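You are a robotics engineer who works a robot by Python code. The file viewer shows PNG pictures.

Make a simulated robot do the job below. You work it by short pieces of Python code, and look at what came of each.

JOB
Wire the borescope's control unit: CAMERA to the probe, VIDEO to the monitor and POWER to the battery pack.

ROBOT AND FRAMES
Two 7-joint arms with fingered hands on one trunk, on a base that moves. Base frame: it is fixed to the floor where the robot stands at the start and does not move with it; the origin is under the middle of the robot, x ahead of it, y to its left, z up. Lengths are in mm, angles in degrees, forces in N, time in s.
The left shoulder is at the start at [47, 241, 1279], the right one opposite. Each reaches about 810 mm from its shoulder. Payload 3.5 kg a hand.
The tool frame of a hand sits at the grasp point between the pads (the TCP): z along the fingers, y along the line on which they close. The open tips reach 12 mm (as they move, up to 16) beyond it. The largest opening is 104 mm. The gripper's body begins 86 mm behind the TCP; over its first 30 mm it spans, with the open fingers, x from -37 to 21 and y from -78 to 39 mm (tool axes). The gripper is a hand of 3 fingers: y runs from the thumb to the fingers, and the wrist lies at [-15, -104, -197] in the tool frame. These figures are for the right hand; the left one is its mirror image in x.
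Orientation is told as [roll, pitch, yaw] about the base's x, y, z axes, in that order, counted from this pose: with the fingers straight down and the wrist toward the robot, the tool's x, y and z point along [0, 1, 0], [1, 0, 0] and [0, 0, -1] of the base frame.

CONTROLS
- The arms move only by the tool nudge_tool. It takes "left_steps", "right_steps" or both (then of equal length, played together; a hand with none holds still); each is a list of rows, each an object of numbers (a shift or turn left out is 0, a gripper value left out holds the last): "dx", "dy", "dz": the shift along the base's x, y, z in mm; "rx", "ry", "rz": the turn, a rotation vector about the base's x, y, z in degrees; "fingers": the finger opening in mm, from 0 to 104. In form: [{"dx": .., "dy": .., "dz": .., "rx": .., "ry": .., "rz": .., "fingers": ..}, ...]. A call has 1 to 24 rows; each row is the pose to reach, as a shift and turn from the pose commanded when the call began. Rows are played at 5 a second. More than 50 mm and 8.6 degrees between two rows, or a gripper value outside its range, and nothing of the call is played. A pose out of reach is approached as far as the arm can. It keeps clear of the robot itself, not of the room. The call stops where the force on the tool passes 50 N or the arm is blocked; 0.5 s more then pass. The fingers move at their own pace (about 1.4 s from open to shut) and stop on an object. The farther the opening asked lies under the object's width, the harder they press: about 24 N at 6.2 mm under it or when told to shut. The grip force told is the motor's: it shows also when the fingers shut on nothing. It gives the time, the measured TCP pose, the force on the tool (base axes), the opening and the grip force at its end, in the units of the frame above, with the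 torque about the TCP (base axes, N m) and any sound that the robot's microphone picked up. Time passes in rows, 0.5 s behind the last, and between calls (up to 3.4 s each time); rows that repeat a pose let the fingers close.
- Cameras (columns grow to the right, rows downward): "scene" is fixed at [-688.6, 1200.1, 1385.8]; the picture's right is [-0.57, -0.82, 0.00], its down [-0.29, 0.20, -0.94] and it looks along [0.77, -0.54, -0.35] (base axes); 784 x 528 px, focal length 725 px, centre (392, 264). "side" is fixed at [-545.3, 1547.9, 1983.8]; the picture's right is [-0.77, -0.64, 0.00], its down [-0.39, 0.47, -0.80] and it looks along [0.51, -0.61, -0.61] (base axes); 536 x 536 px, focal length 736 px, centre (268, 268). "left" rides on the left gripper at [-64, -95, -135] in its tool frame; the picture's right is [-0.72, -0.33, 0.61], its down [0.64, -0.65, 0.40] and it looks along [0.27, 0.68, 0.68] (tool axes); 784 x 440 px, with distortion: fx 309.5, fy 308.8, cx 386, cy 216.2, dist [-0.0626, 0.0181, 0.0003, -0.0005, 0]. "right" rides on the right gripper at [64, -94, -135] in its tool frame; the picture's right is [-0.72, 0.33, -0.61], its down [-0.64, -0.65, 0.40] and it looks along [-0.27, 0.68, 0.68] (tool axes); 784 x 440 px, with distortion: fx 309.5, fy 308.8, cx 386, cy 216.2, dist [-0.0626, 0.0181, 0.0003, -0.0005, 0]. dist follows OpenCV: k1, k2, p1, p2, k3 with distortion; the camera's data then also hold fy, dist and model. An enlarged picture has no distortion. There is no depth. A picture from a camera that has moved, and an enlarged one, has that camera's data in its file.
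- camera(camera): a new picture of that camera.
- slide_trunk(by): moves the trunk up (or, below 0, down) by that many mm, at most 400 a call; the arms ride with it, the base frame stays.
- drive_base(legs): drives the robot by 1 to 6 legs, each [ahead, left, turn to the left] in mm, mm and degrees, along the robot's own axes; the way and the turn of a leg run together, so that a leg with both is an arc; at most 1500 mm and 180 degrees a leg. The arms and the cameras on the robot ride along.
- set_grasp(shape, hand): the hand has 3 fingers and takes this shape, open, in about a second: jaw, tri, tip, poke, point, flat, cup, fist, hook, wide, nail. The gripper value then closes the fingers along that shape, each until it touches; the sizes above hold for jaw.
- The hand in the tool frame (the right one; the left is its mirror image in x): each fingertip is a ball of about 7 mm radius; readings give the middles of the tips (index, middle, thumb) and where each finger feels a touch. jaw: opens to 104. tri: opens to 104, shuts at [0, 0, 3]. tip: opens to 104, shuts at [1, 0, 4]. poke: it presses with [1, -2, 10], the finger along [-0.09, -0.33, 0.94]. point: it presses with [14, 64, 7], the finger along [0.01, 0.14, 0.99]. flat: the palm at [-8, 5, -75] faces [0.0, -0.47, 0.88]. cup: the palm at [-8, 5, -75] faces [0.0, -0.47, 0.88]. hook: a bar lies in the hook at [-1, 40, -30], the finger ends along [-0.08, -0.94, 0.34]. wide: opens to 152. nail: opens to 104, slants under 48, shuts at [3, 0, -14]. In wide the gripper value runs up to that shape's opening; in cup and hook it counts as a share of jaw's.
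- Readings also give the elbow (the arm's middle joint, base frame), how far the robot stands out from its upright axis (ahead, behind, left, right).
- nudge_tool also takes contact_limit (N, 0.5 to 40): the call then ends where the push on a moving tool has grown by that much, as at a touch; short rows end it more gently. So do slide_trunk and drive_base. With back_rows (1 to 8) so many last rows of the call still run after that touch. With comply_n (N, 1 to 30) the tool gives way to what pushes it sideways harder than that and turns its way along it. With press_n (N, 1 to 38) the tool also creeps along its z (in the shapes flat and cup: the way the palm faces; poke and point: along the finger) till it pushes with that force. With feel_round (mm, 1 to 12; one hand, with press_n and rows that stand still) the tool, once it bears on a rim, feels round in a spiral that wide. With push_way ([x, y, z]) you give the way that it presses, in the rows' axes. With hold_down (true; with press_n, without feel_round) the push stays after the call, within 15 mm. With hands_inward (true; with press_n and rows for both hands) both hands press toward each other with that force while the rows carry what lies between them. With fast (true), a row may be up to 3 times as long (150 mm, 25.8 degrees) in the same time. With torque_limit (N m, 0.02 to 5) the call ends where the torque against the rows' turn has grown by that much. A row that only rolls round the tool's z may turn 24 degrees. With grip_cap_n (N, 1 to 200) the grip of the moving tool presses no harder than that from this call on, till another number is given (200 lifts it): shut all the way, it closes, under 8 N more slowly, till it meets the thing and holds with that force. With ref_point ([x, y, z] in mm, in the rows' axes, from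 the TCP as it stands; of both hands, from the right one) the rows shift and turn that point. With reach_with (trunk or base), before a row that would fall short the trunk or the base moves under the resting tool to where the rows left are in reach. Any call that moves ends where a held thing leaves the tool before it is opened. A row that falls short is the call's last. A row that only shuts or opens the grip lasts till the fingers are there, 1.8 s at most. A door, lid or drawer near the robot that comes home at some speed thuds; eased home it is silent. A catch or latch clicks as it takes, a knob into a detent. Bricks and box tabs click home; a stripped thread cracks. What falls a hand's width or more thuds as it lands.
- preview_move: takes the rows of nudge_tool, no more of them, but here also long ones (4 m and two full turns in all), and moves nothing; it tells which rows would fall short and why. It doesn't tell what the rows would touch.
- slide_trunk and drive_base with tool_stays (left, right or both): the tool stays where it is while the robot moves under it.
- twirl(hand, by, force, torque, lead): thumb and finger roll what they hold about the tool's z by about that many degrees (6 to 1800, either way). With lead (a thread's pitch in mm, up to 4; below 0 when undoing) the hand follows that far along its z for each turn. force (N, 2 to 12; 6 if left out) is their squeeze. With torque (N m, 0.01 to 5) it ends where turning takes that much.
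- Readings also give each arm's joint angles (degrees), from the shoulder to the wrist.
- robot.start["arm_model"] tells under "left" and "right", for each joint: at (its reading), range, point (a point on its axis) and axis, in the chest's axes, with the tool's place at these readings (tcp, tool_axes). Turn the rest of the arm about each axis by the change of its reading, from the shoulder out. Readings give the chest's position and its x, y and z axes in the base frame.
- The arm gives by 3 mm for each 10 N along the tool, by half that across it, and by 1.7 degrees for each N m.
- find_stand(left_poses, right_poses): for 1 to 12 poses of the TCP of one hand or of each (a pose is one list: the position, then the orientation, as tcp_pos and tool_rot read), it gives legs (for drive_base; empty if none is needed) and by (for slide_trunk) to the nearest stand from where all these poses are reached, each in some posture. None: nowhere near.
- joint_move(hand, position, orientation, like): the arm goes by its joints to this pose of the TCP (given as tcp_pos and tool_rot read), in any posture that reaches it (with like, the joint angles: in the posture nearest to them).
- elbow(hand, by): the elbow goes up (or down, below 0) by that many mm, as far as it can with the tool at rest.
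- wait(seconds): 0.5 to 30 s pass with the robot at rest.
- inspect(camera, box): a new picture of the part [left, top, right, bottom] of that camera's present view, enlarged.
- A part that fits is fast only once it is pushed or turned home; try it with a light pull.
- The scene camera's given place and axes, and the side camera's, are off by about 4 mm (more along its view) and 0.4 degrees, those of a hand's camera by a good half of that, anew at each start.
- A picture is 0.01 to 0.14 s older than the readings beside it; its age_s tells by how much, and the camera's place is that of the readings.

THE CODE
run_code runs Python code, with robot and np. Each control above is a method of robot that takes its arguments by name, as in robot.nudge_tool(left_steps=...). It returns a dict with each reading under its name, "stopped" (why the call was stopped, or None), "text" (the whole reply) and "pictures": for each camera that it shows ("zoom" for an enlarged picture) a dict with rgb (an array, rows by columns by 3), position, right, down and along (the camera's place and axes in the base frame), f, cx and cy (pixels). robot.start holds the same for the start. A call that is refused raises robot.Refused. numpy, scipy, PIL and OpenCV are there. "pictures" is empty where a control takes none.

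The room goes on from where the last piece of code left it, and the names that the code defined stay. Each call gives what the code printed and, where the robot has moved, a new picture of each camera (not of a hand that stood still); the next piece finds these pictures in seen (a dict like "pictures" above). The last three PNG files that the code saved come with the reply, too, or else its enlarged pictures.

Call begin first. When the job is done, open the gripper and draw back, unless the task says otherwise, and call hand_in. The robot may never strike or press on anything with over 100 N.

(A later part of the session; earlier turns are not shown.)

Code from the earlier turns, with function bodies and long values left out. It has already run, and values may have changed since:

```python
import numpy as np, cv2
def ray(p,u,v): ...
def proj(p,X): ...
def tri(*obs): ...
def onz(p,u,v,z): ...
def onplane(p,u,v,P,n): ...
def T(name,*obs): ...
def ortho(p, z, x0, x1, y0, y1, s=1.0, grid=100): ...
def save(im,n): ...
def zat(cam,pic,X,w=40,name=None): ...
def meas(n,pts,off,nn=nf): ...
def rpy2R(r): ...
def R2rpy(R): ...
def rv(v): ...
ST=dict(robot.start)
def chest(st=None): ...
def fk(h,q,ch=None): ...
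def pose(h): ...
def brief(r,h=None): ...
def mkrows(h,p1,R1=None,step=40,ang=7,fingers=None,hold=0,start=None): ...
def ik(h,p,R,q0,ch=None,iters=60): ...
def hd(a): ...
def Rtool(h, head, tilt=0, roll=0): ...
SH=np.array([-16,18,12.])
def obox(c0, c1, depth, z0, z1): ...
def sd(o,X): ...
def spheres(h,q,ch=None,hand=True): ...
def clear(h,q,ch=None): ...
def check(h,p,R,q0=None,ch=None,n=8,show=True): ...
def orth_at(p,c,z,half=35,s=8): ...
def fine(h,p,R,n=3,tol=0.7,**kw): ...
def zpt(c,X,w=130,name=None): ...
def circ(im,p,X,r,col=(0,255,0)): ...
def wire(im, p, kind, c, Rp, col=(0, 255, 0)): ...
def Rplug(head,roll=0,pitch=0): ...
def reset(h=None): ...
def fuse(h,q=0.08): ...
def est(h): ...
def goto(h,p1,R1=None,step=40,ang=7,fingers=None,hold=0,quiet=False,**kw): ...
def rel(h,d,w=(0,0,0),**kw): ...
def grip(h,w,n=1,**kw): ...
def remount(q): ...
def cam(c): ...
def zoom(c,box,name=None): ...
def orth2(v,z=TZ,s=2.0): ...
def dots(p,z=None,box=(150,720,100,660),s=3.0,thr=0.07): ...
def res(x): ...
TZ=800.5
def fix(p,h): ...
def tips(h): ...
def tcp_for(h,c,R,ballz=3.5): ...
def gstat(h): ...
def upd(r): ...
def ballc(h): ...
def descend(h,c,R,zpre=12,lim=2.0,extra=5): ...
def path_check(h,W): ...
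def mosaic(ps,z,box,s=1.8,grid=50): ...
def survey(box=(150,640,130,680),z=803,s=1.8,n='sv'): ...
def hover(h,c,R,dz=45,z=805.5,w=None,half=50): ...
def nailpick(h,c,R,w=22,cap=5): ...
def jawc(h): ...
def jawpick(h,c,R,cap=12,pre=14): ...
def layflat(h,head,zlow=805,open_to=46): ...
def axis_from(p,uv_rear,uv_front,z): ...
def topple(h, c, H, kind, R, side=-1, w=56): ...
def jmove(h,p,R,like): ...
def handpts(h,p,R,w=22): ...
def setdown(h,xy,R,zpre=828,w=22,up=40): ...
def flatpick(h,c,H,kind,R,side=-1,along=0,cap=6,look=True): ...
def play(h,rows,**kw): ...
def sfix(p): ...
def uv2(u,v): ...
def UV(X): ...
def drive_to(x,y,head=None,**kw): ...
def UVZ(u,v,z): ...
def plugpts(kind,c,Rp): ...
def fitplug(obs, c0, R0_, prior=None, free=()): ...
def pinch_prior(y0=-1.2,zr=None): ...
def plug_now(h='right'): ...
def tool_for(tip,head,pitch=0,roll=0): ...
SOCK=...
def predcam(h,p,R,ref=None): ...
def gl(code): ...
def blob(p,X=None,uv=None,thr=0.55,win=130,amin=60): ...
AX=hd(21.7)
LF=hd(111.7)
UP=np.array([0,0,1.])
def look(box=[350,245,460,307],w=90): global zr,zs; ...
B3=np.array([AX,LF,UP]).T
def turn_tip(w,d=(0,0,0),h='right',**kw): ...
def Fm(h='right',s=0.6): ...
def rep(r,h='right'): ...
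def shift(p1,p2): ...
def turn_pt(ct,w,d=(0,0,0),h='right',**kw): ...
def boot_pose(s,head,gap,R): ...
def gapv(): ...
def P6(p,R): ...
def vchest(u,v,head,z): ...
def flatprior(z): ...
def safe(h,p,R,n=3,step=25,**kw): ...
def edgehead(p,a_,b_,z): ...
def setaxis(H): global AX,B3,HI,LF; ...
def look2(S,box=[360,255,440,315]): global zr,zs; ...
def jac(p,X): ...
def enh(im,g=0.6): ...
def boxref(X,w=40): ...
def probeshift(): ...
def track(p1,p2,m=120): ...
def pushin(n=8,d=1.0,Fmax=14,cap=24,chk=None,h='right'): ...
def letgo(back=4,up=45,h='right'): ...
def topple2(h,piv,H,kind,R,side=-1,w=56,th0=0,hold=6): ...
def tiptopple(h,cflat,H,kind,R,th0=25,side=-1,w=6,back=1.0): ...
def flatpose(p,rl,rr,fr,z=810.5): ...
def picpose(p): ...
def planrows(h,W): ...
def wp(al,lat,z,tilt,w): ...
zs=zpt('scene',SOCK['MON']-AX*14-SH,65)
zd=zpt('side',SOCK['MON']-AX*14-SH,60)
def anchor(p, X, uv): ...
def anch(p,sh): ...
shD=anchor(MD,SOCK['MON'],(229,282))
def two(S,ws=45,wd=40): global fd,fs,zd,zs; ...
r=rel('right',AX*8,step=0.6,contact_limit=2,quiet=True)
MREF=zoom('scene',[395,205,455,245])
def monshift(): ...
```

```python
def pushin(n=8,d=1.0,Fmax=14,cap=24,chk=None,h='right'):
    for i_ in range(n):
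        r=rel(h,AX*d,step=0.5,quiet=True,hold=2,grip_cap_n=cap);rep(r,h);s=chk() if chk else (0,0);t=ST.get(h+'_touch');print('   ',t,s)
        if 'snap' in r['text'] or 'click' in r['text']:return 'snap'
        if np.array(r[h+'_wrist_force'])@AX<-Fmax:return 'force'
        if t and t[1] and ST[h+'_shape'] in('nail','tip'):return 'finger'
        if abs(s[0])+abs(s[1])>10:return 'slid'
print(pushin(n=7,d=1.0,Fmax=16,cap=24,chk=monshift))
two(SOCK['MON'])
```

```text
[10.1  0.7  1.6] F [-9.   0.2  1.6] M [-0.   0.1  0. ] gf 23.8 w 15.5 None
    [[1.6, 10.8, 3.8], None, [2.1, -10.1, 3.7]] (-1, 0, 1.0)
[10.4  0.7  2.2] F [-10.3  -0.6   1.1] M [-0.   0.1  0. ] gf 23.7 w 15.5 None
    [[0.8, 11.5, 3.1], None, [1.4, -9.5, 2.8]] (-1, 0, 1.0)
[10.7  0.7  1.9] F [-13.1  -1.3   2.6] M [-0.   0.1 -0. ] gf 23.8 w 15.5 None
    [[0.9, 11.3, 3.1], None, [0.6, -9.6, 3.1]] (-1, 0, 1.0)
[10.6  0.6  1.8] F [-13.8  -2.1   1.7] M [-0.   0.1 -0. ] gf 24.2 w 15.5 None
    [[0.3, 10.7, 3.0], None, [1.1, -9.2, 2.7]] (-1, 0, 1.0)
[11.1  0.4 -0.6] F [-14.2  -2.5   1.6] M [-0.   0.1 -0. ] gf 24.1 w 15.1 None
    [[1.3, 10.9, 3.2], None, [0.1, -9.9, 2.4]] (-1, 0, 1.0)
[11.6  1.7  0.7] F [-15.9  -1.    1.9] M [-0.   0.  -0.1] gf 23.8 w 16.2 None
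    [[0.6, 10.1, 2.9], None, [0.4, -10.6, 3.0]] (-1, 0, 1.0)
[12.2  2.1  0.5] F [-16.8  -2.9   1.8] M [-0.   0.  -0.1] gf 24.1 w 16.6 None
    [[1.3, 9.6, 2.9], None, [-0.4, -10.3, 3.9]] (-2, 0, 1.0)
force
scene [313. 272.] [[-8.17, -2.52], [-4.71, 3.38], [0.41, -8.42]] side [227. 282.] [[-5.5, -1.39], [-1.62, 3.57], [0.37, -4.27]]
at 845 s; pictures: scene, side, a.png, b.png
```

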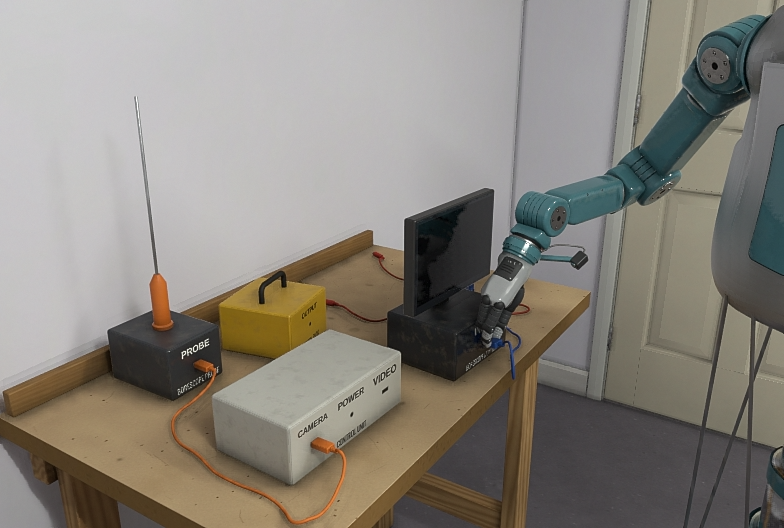

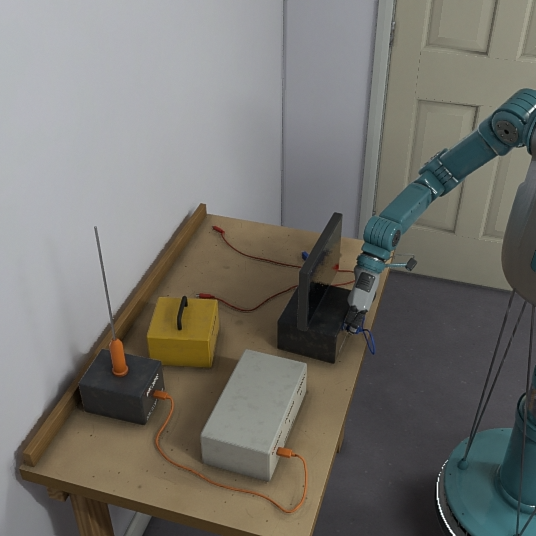

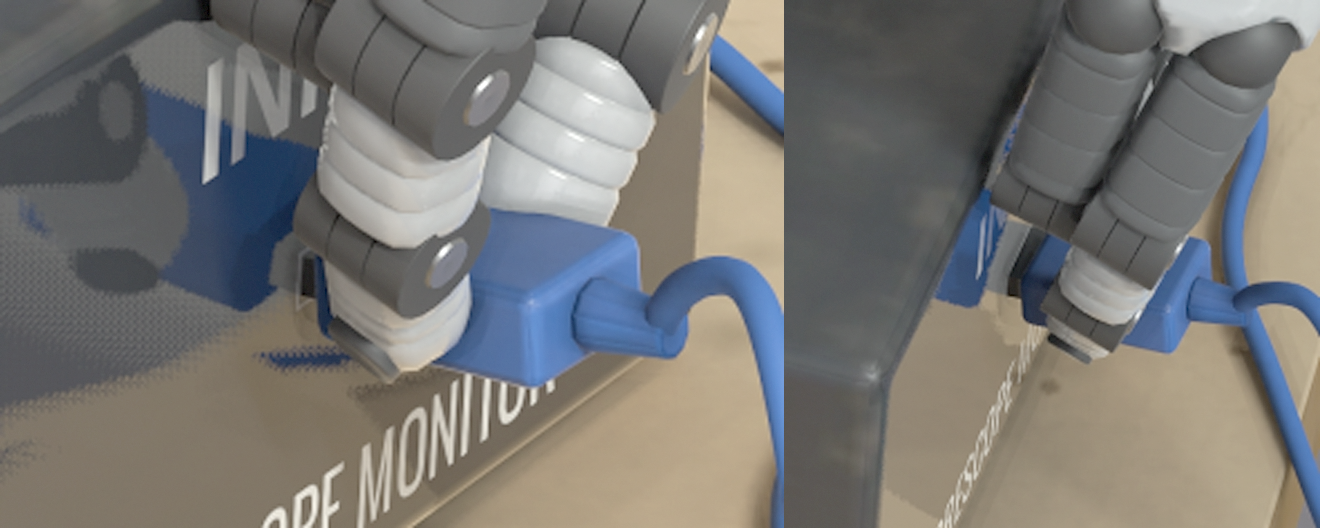

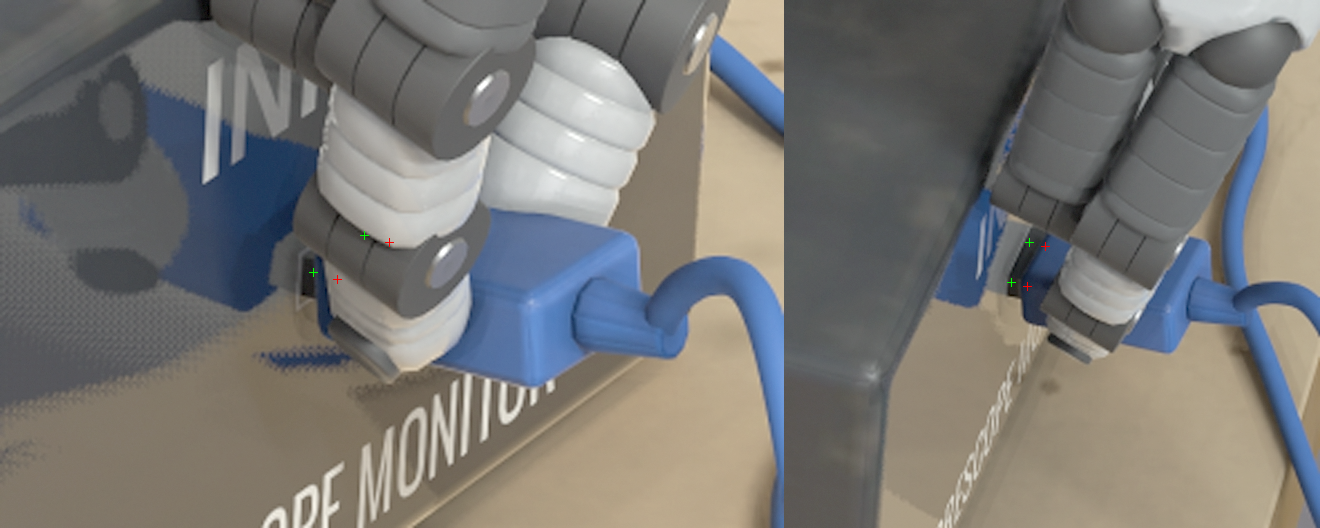

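```python
def relax(h='right',tol=2.0):
    for i_ in range(5):
        F=np.array(ST[h+'_wrist_force'])@B3
        if abs(F[0])<tol+1:break
        r=rel(h,AX*np.clip(F[0]*0.5,-6,6),step=1,quiet=True,hold=2);rep(r,h)
relax()
r=grip('right',28,3);rep(r);reset('right')
two(SOCK['MON'],60,50);g0=np.hstack([enh(zs['rgb']),enh(zd['rgb'])[:528]])
turn_pt((0,0,3.5),-LF*5,-AX*5.5-UP*3.5,quiet=True,step=2,ang=2)
two(SOCK['MON'],60,50);g1=np.hstack([enh(zs['rgb']),enh(zd['rgb'])[:528]])
save(np.vstack([g0,g1]),'a');save(enh(zoom('right',[300,215,430,315])['rgb']),'b')
```

```text
[11.4  0.1  0.2] F [-8.5 -1.1  0.2] M [ 0.   0.  -0.1] gf 23.9 w 16.1 None
  [est jump right [ 5.3  0.8 -2. ] ]
[ 9.9 -0.  -1.3] F [-2.7 -1.2 -1.6] M [ 0.  0. -0.] gf 24.1 w 15.8 None
[10.3  0.2 -1.1] F [ 0.2 -0.1  0.3] M [-0.  0.  0.] gf 0.0 w 28.3 None
scene [334. 271.] [[-6.67, -2.05], [-3.85, 2.76], [0.34, -6.88]] side [236. 279.] [[-4.4, -1.11], [-1.3, 2.86], [0.3, -3.42]]
scene [334. 271.] [[-6.67, -2.05], [-3.85, 2.76], [0.34, -6.88]] side [236. 279.] [[-4.4, -1.11], [-1.3, 2.86], [0.3, -3.42]]
at 851 s; pictures: scene, right, side, a.png, b.png
```

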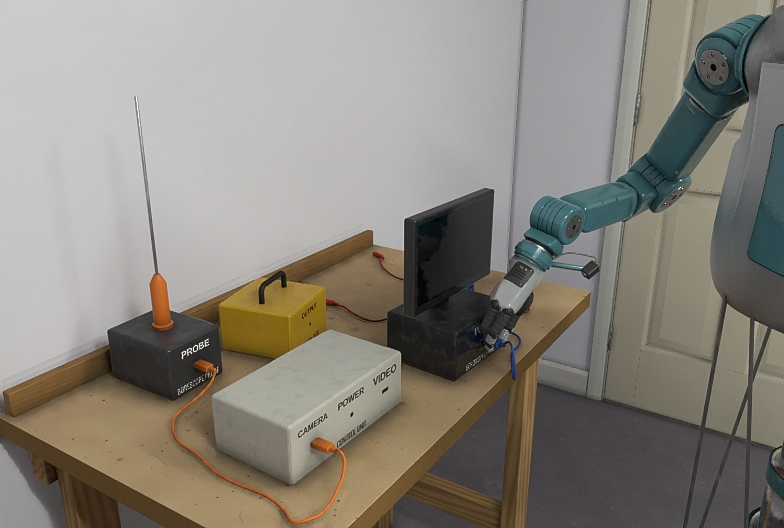

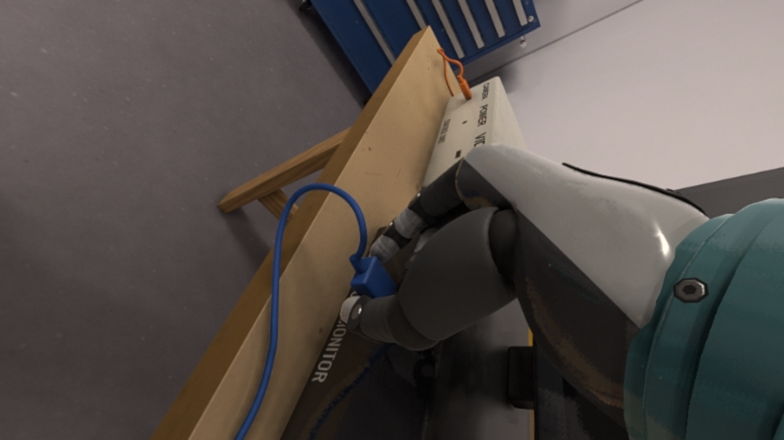

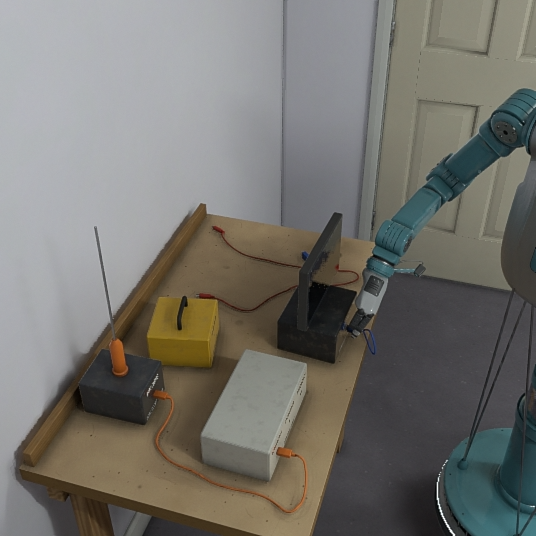

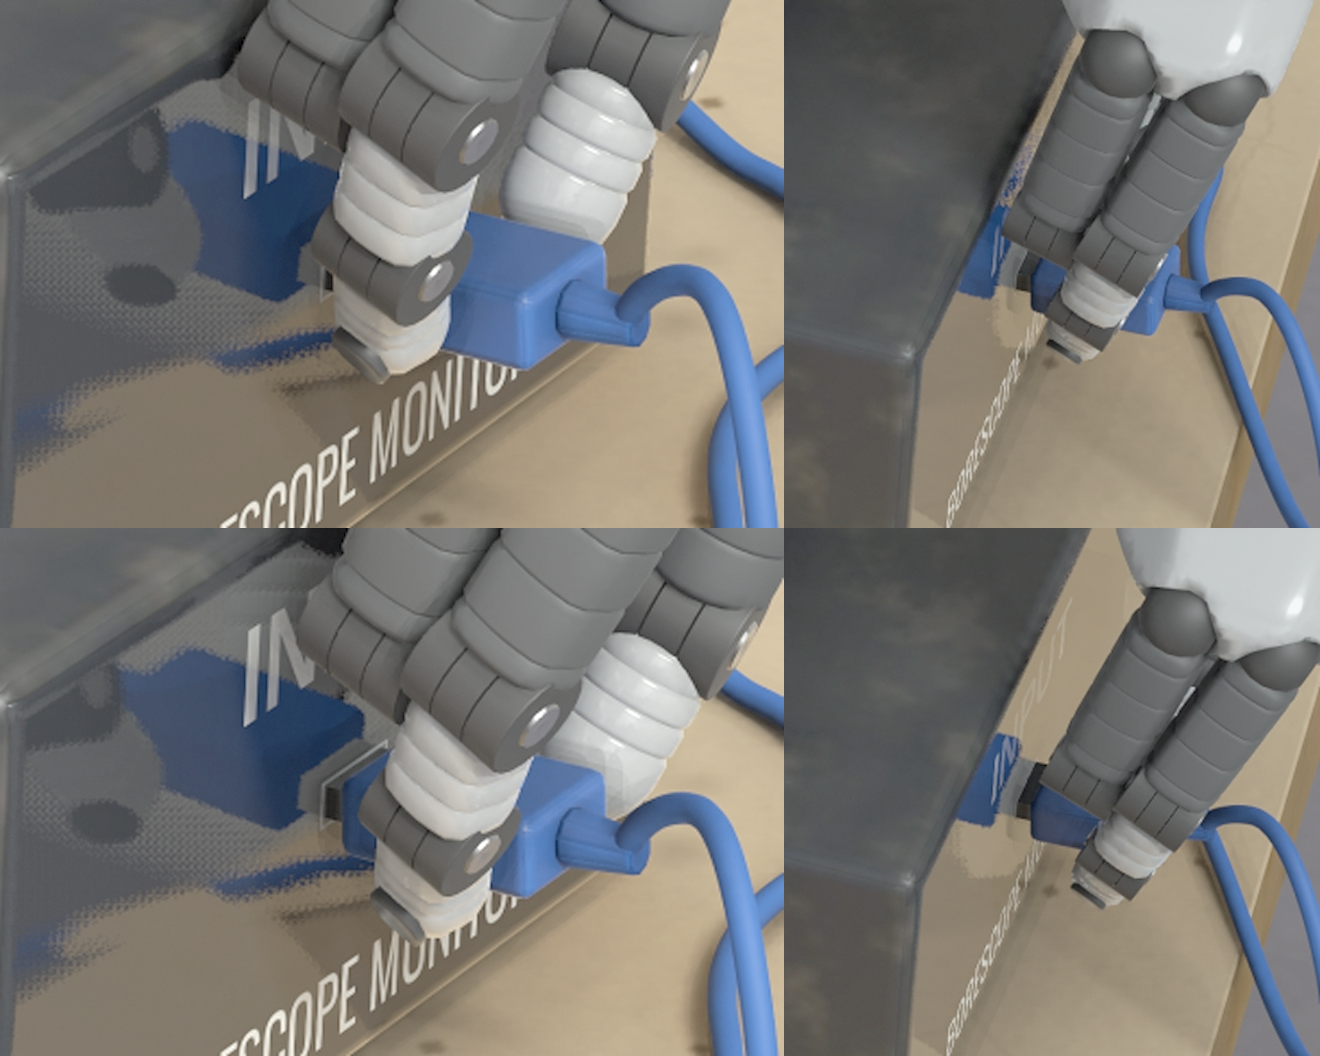

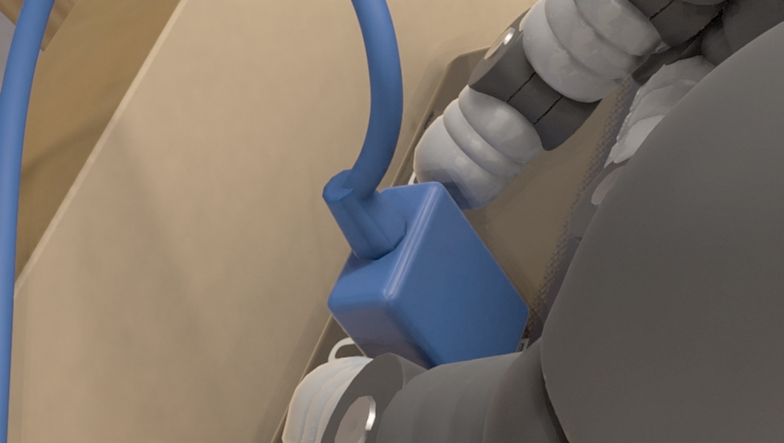

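```python
rel('right',AX*1.0,quiet=True)
r=grip('right',0,6,grip_cap_n=30);rep(r);gstat('right')
print(pushin(n=14,d=1.3,Fmax=20,cap=30,chk=monshift))
two(SOCK['MON'])
```

```text
[ 6.5  0.1 -4.1] F [ 1.8 -0.9  0. ] M [-0. -0. -0.] gf 24.4 w 15.3 None
 grip w 15.3 gf 24.4 tips [[-0.2, 14.4, 3.6], [-8.3, -3.5, -58.0], [-0.2, -14.5, 3.4]] touch [[0.5, 9.7, 2.3], None, [0.1, -9.8, 2.9]] F [2.0, -0.3, 0.0]
[ 7.   1.3 -3.4] F [ 0.1 -0.3 -1.1] M [-0.  0. -0.] gf 24.3 w 15.5 None
    [[0.0, 10.5, 2.6], None, [0.9, -9.9, 3.0]] (-2, 0, 1.0)
[ 7.2  0.4 -3.7] F [-2.3  1.   0.2] M [ 0. -0.  0.] gf 24.1 w 15.7 None
    [[1.3, 10.8, 2.8], None, [1.1, -10.2, 2.7]] (-2, 0, 1.0)
[ 7.3  0.6 -4.2] F [-4.4 -1.2 -0.4] M [-0.   0.1 -0. ] gf 24.3 w 15.5 None
    [[1.2, 11.5, 3.5], None, [1.0, -10.4, 2.7]] (-2, 0, 1.0)
[ 7.5  0.8 -4.2] F [-6.  -1.4  0.8] M [ 0.  0. -0.] gf 24.2 w 15.5 None
    [[0.6, 11.1, 3.0], None, [1.1, -10.1, 3.4]] (-2, 0, 1.0)
[ 7.8  0.6 -4.1] F [-8.2  0.3 -0.2] M [-0.  0.  0.] gf 24.1 w 15.5 None
    [[0.8, 11.0, 2.9], None, [1.4, -9.6, 3.0]] (-2, 0, 1.0)
[ 8.2  0.1 -3.3] F [-9.6 -0.3 -0.1] M [ 0.  0. -0.] gf 24.0 w 15.5 None
    [[0.6, 9.9, 2.8], None, [1.7, -10.8, 2.5]] (-2, -1, 1.0)
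[ 8.8  0.7 -3.2] F [-11.1  -0.7   0.2] M [-0.   0.  -0.1] gf 24.0 w 15.1 None
    [[2.1, 10.3, 4.8], None, [2.5, -11.0, 3.1]] (-2, -1, 1.0)
  !! heard: snap
[11.6 -0.5 -3.4] F [-9.9 -0.8  0.3] M [-0.  0. -0.] gf 24.2 w 15.2 None
    [[2.9, 9.7, 4.6], None, [1.9, -11.1, 2.8]] (-2, -1, 1.0)
snap
scene [313. 272.] [[-8.17, -2.52], [-4.71, 3.38], [0.41, -8.42]] side [227. 282.] [[-5.5, -1.39], [-1.62, 3.57], [0.37, -4.27]]
at 863 s; pictures: scene, right, side, a.png, b.png
```

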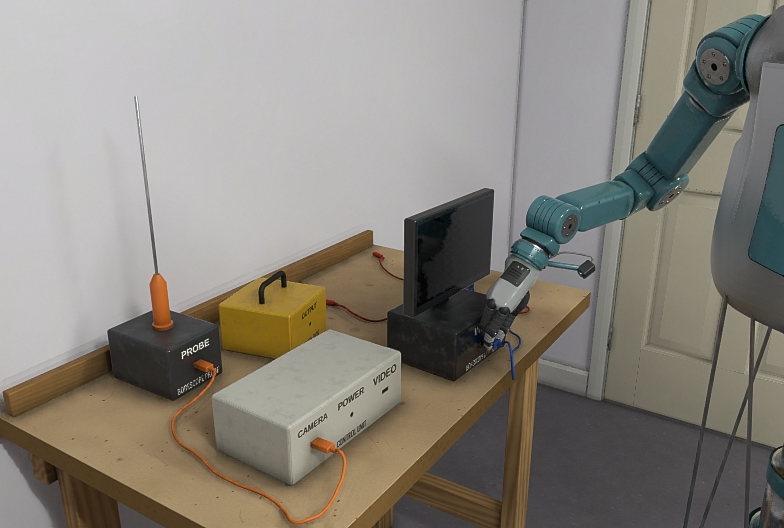

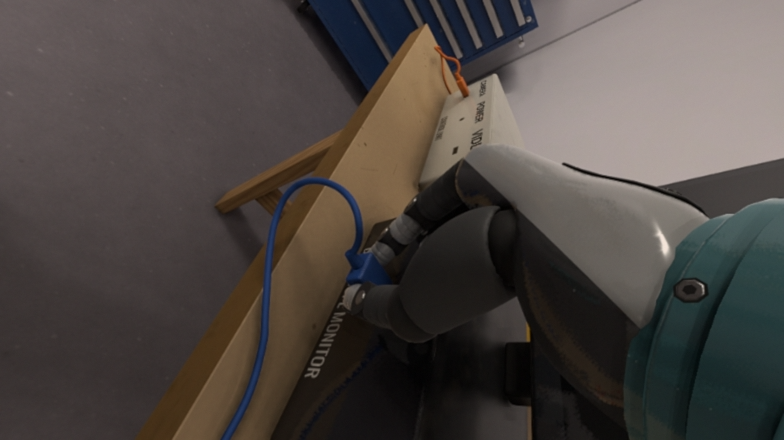

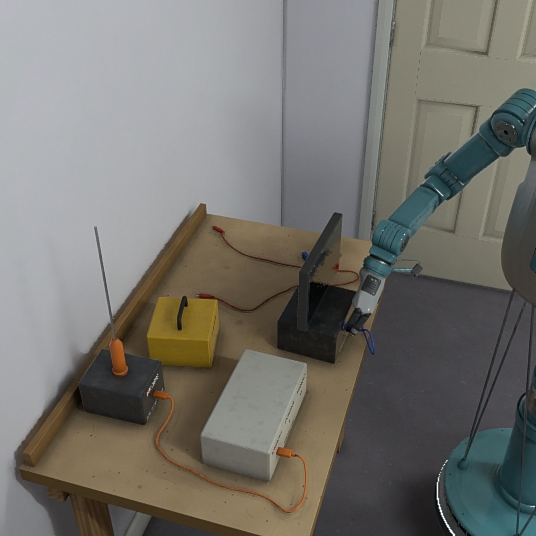

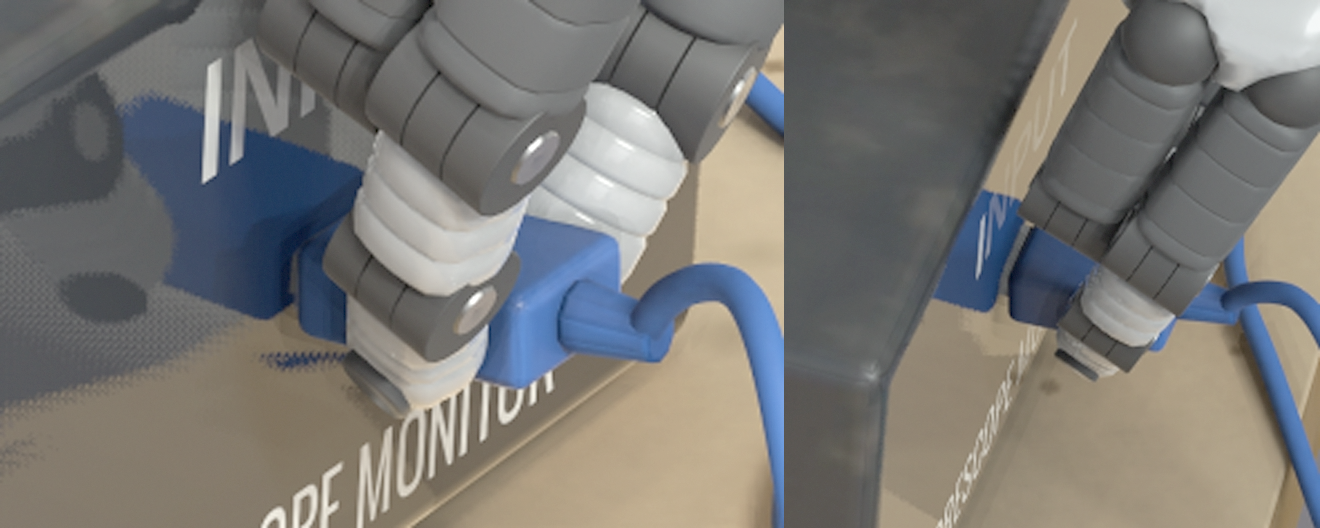

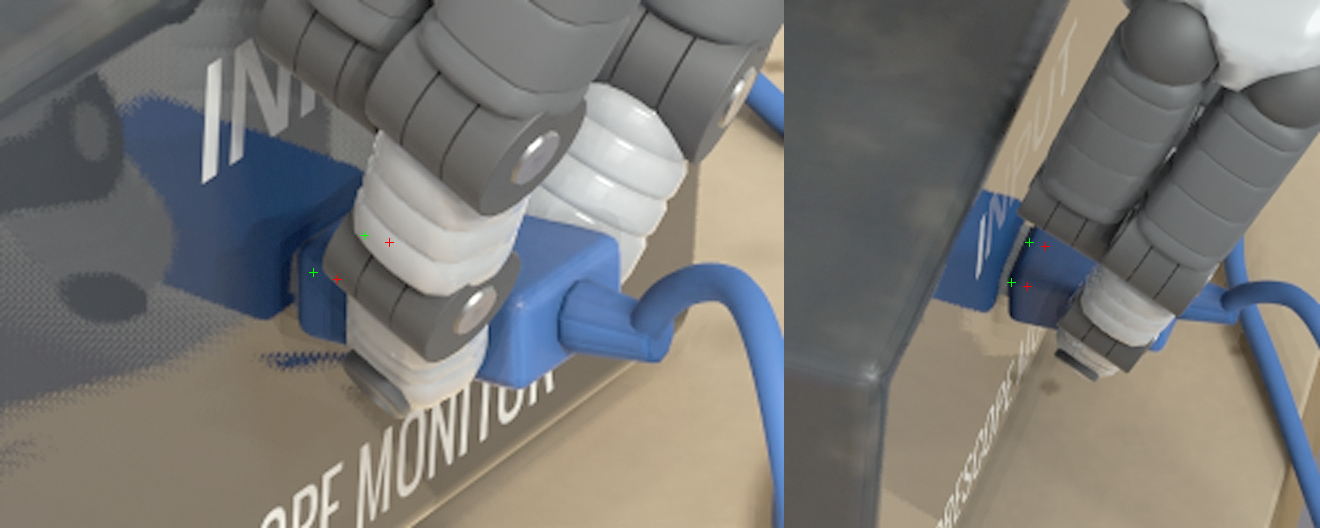

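```python
print(pushin(n=5,d=1.2,Fmax=13.5,cap=30,chk=monshift))
relax(tol=2.5)
grip('right',30,4,grip_cap_n=12);reset('right')
rel('right',-AX*6+UP*45,step=8,quiet=True)
safe('right',est('right')[0]-AX*30+UP*50-LF*40,est('right')[1],1)
two(SOCK['MON'])
save(zpt('side',np.array([330,270,805])-SH,130)['rgb'],'b')
```

```text
[12.1 -0.5 -2.3] F [-12.1  -0.6   0.7] M [-0.  0.  0.] gf 23.8 w 15.2 None
    [[1.5, 9.7, 3.9], None, [2.4, -11.5, 3.2]] (-2, -1, 1.0)
[12.6 -0.4 -2.8] F [-12.9  -1.2  -0.2] M [ 0.   0.1 -0. ] gf 24.0 w 15.2 None
    [[1.9, 10.0, 4.1], None, [1.6, -11.4, 3.8]] (-3, 0, 1.0)
[12.7 -0.4 -2.8] F [-13.8  -1.1   0. ] M [0. 0. 0.] gf 24.0 w 15.2 None
    [[1.9, 10.4, 4.1], None, [2.2, -11.1, 3.7]] (-3, 0, 1.0)
force
[10.7  0.2 -3.6] F [-4.  -0.1 -0.9] M [ 0.  0. -0.] gf 24.4 w 14.8 None
[10.5  0.2 -3.5] F [-2.8 -0.3 -0.2] M [ 0. -0. -0.] gf 23.8 w 14.7 None
at [ 79.6 398.5 945.6] clear (95, 'screen', 'wrist') q [-28.5, 41.6, 11.0, 138.0, 29.5, -61.0, -6.8]
scene [313. 272.] [[-8.17, -2.52], [-4.71, 3.38], [0.41, -8.42]] side [227. 282.] [[-5.5, -1.39], [-1.62, 3.57], [0.37, -4.27]]
at 874 s; pictures: scene, right, side, a.png, b.png
```

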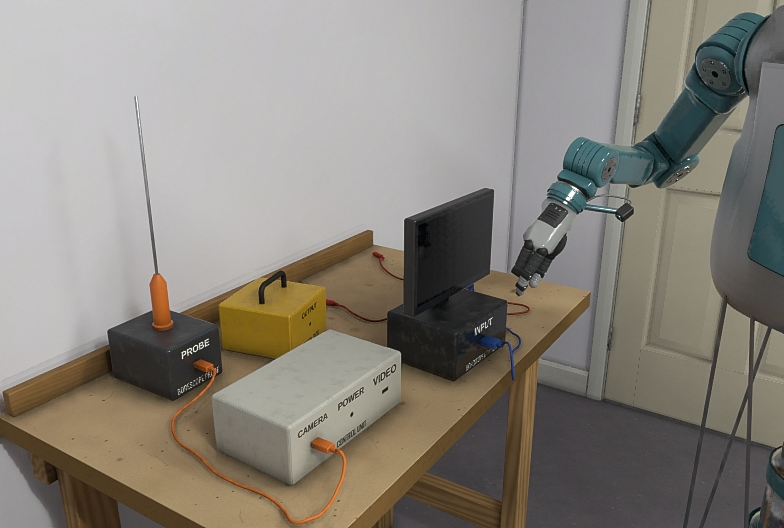

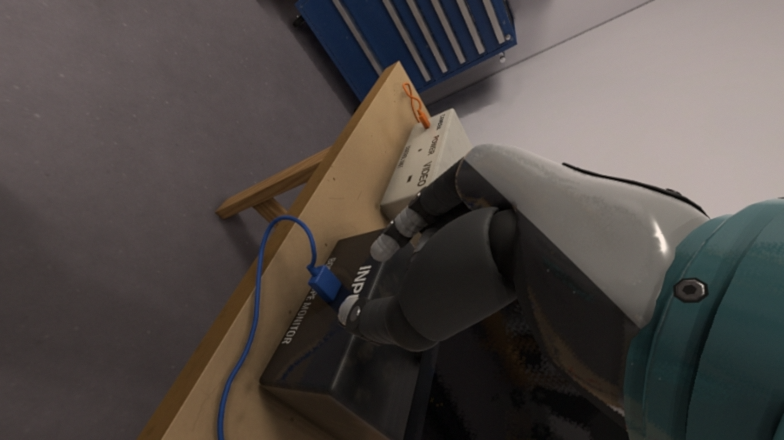

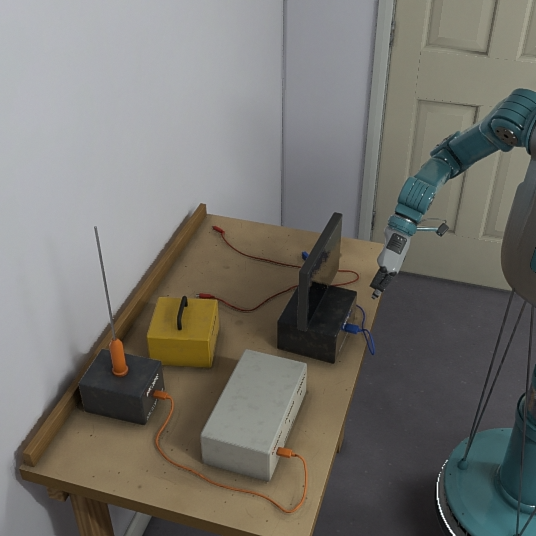

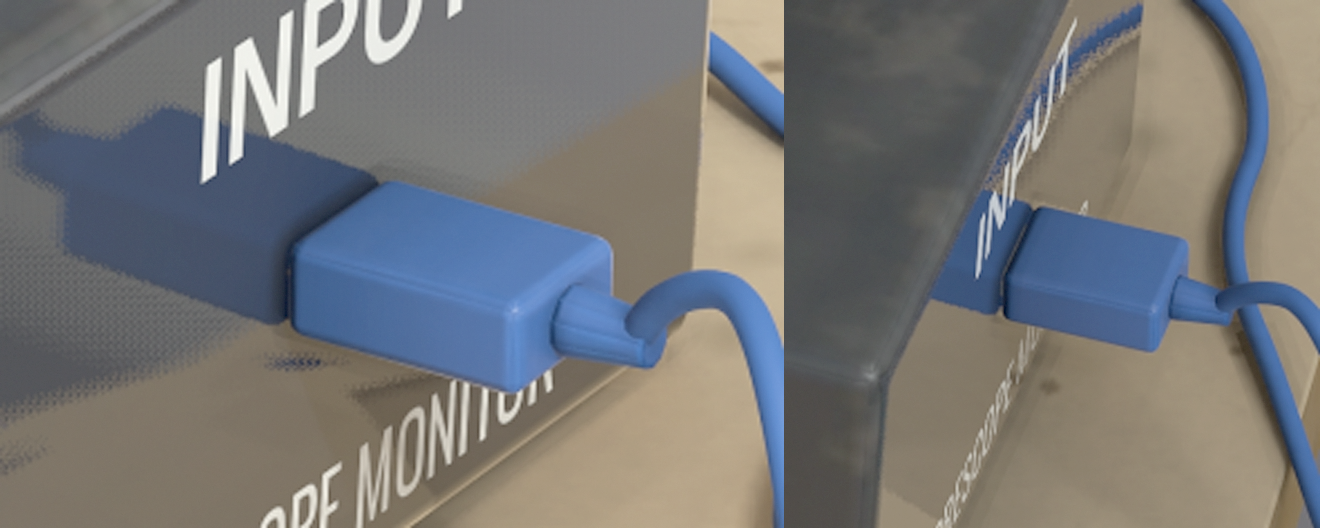

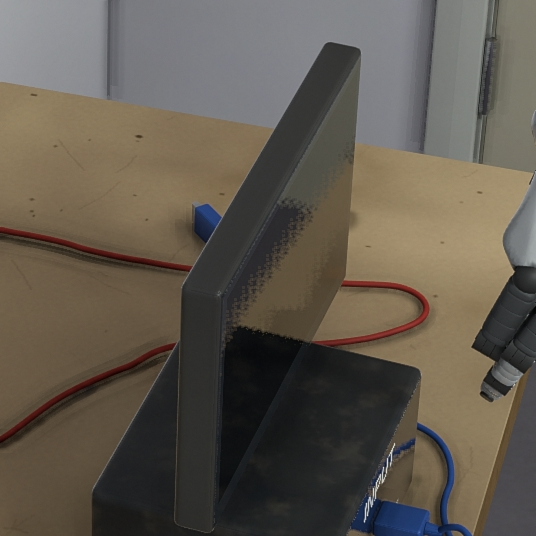

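```python
pb=zpt('side',np.array([330,270,805])-SH,130);B2=onz(anch(pb,shD),208,222,811);print(B2,UV(B2))
drive_to(*uv2(-232,0)[:2])
Rb=Rtool('right',-15,15,0)
safe('right',UVZ(290,60,940),Rb,2)
drive_to(*uv2(-110,20)[:2],70)
safe('right',np.r_[B2[:2]-[10,0],885],Rb,2)
b1=zpt('right',B2,200);save(b1['rgb'],'a');save(orth_at(b1,B2,811,45,7),'b');save(mosaic([cam('right')],803,(100,500,120,480),1.8),'c')
```

```text
[396.2 251.2 811. ] [461.  85.]
base [-216.0, -87.4, 80.6] [-233.   -0.] None right [168.6, 181.9, 945.6] [224. 105.]
at [247.4 164.1 938.1] clear (147, 'screen', 'palm') q [-22.8, 31.2, 16.7, 134.2, 15.0, -76.7, 10.9]
base [-110.9, -21.9, 70.3] [-111.   21.] None right [388.4, 144.0, 940.0] [414. -12.]
at [386.1 251.6 882.9] clear (134, 'screen', 'palm') q [-2.7, 30.1, -1.5, 112.4, 12.4, -67.3, 4.5]
at 882 s; pictures: scene, right, left, side, a.png, b.png, c.png
```

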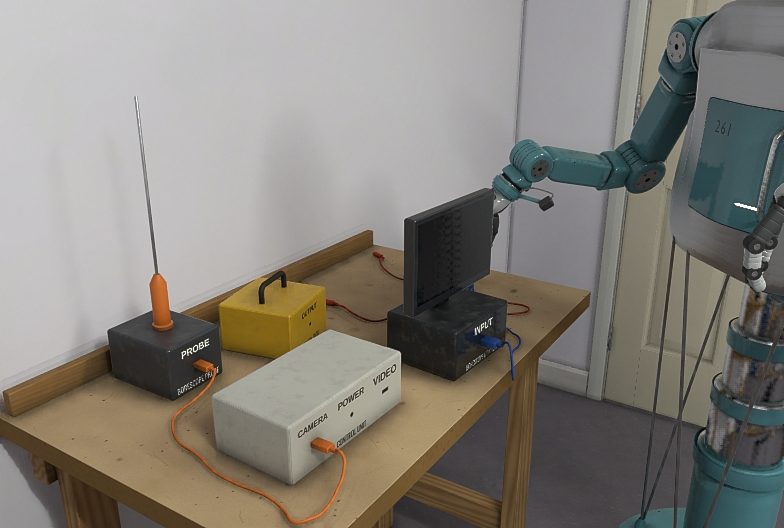

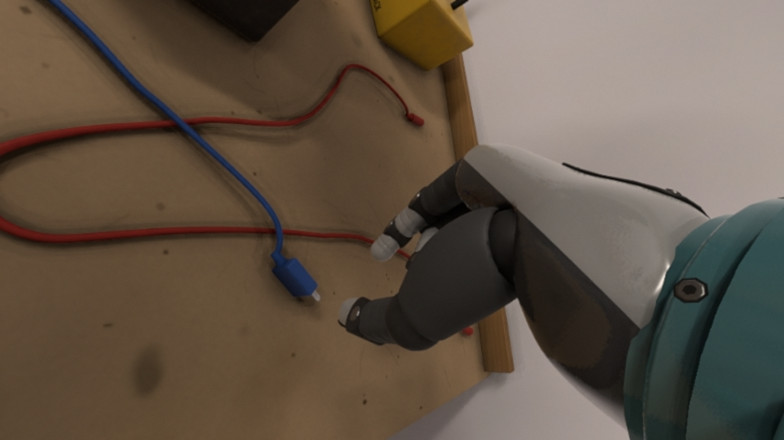

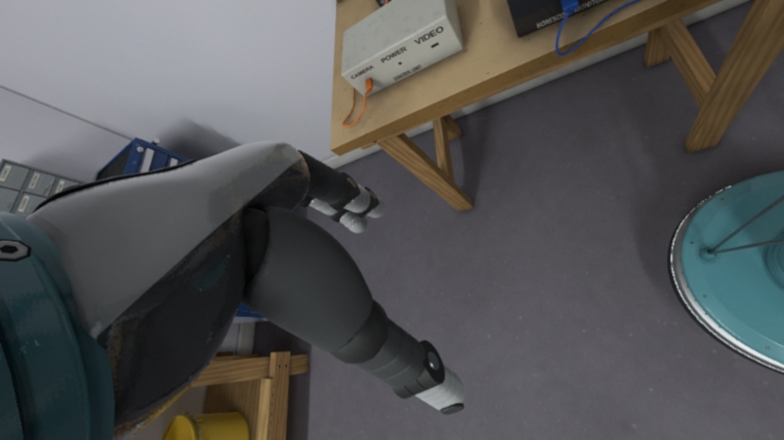

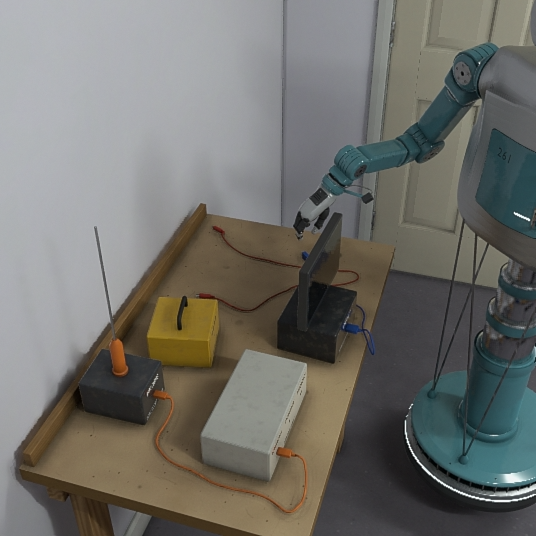

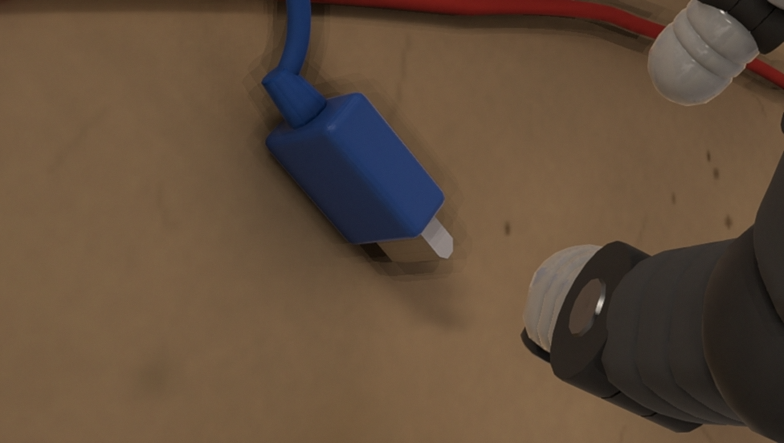

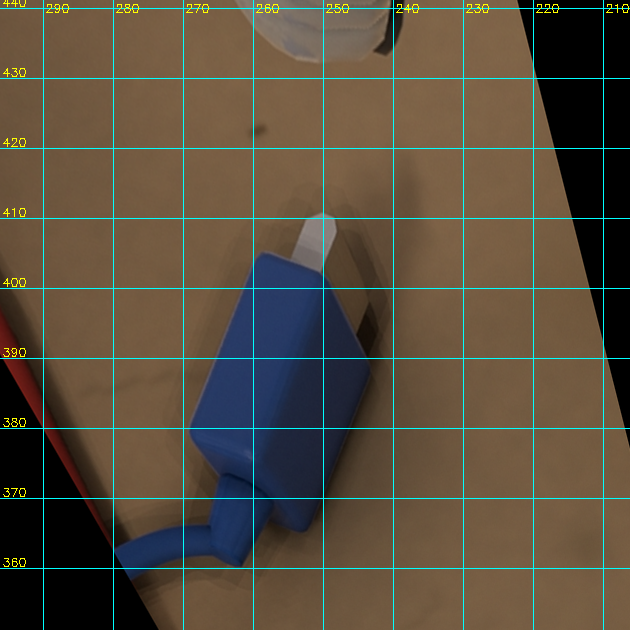

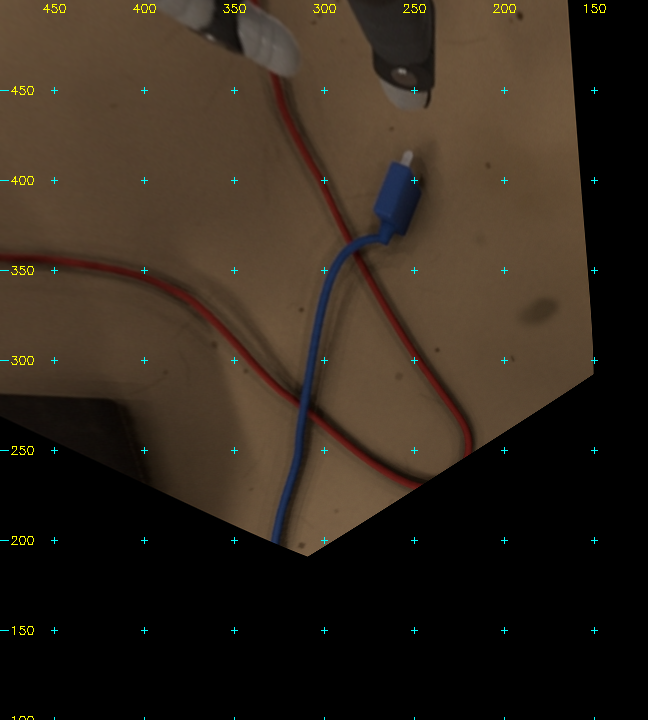

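```python
K=np.array([onz(b1,*uv,820.5) for uv in ((363,91),(328,127),(422,237),(448,198))]);print(K.round(1),onz(b1,264,143,800.5),onz(b1,353,245,800.5))
d_=K[2]+K[3]-K[0]-K[1];H2=np.degrees(np.arctan2(d_[1],d_[0]));ctop=K.mean(0);piv=(onz(b1,264,143,800.5)+onz(b1,353,245,800.5))/2
Bp=np.array([hd(H2),hd(H2+90),UP]).T;print(H2,ctop,(piv-ctop)@Bp)
piv=ctop-hd(H2+90)*5;piv[2]=TZ
Rk=Rtool('right',H2,10,2)
grip('right',34,3);t=np.array(ST['right_fingertips']);fo=Rk@t[0];l_=-hd(H2+90)
pts=[]
for f_ in np.linspace(0,1,11):
    th=np.radians(90*f_);a0=-15.5-2*f_;b0=23.5-8.5*f_
    pts.append(piv-hd(H2)*2+l_*(a0*np.cos(th)+b0*np.sin(th))+UP*(-a0*np.sin(th)+b0*np.cos(th))-fo)
s_=pts[0]-l_*5+UP*1
goto('right',s_+UP*25,Rk,quiet=True);goto('right',s_,Rk,step=8,quiet=True,contact_limit=3)
z1=zpt('right',ctop,150)
r=play('right',planrows('right',[(q,Rk,None) for q in pts+[pts[-1]-UP*1,pts[-1]-UP*2,pts[-1]-UP*2]]),contact_limit=4);print(bool(r['stopped']));gstat('right')
pz=zpt('right',piv+l_*10+UP*8,140);save(np.vstack([z1['rgb'],pz['rgb']]),'a')
```

```text
[[374.3 265.6 820.5]
 [370.3 256.7 820.5]
 [396.2 246.8 820.5]
 [399.1 255.5 820.5]] [370.6 256.2 800.5] [395.8 246.4 800.5]
-21.401472554264057 [385.  256.1 820.5] [  0.1  -5.2 -20. ]
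True
 grip w 33.7 gf 0.0 tips [[-0.3, 23.6, 4.5], [-9.1, -3.5, -46.8], [-0.2, -24.4, 2.2]] touch [[3.6, 25.1, 11.7], None, None] F [-0.2, 0.0, 1.1]
at 888 s; pictures: scene, right, side, a.png
```

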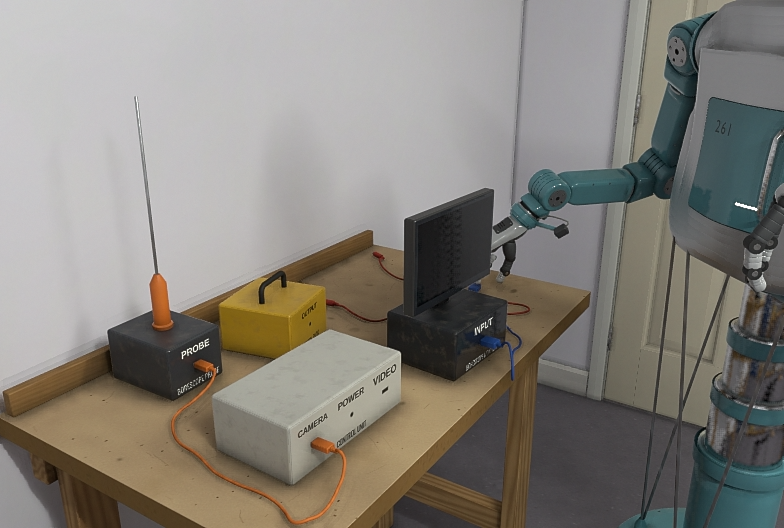

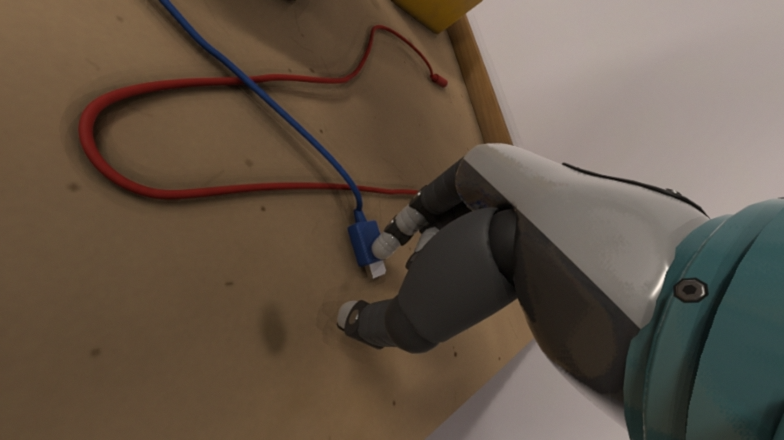

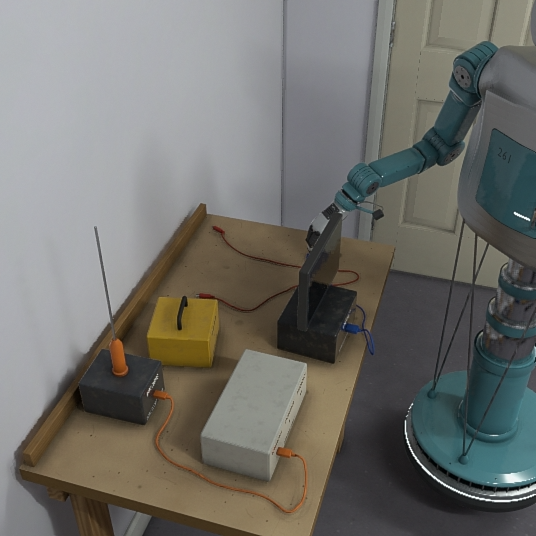

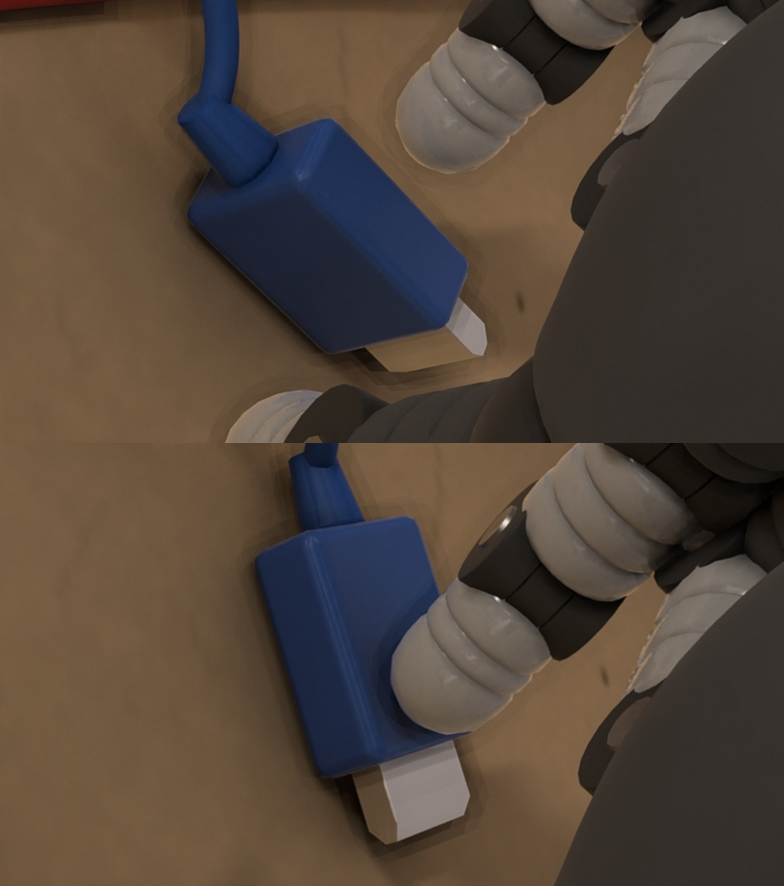

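```python
def flatpose(p,rl,rr,fr,z=810.5,L=28):
    K=np.array([onz(p,*uv,z) for uv in (rl,rr,fr)]);d_=K[2]-K[1];w_=K[0]-K[1]
    H1_=np.degrees(np.arctan2(d_[1],d_[0]));H2_=np.degrees(np.arctan2(w_[1],w_[0]))-90;H=H1_+0.35*((H2_-H1_+180)%360-180)
    c=(K[0]+K[1])/2+hd(H)*L/2;print('c',c,'H',H,H1_,H2_,'L,W',np.linalg.norm(d_),np.linalg.norm(w_));return c,H
c2,H2=flatpose(pz,(415,73),(307,89),(376,325))
rel('right',UP*5,step=1.5,quiet=True)
ims=[zpt('right',c2,140)['rgb']]
upd(robot.wait(seconds=4));pz=zpt('right',c2,140);ims.append(pz['rgb']);save(np.vstack(ims),'a');gstat('right')
```

```text
c [378.3 244.7 810.5] H -58.943240045111274 -59.0270576510994 -58.78757877684762 L,W 27.76569980085988 19.72343922475046
 grip w 33.6 gf 0.0 tips [[-0.3, 23.6, 4.5], [-9.1, -3.5, -46.8], [-0.2, -24.4, 2.2]] touch None F [0.0, 0.5, 0.6]
at 894 s; pictures: scene, right, side, a.png
```

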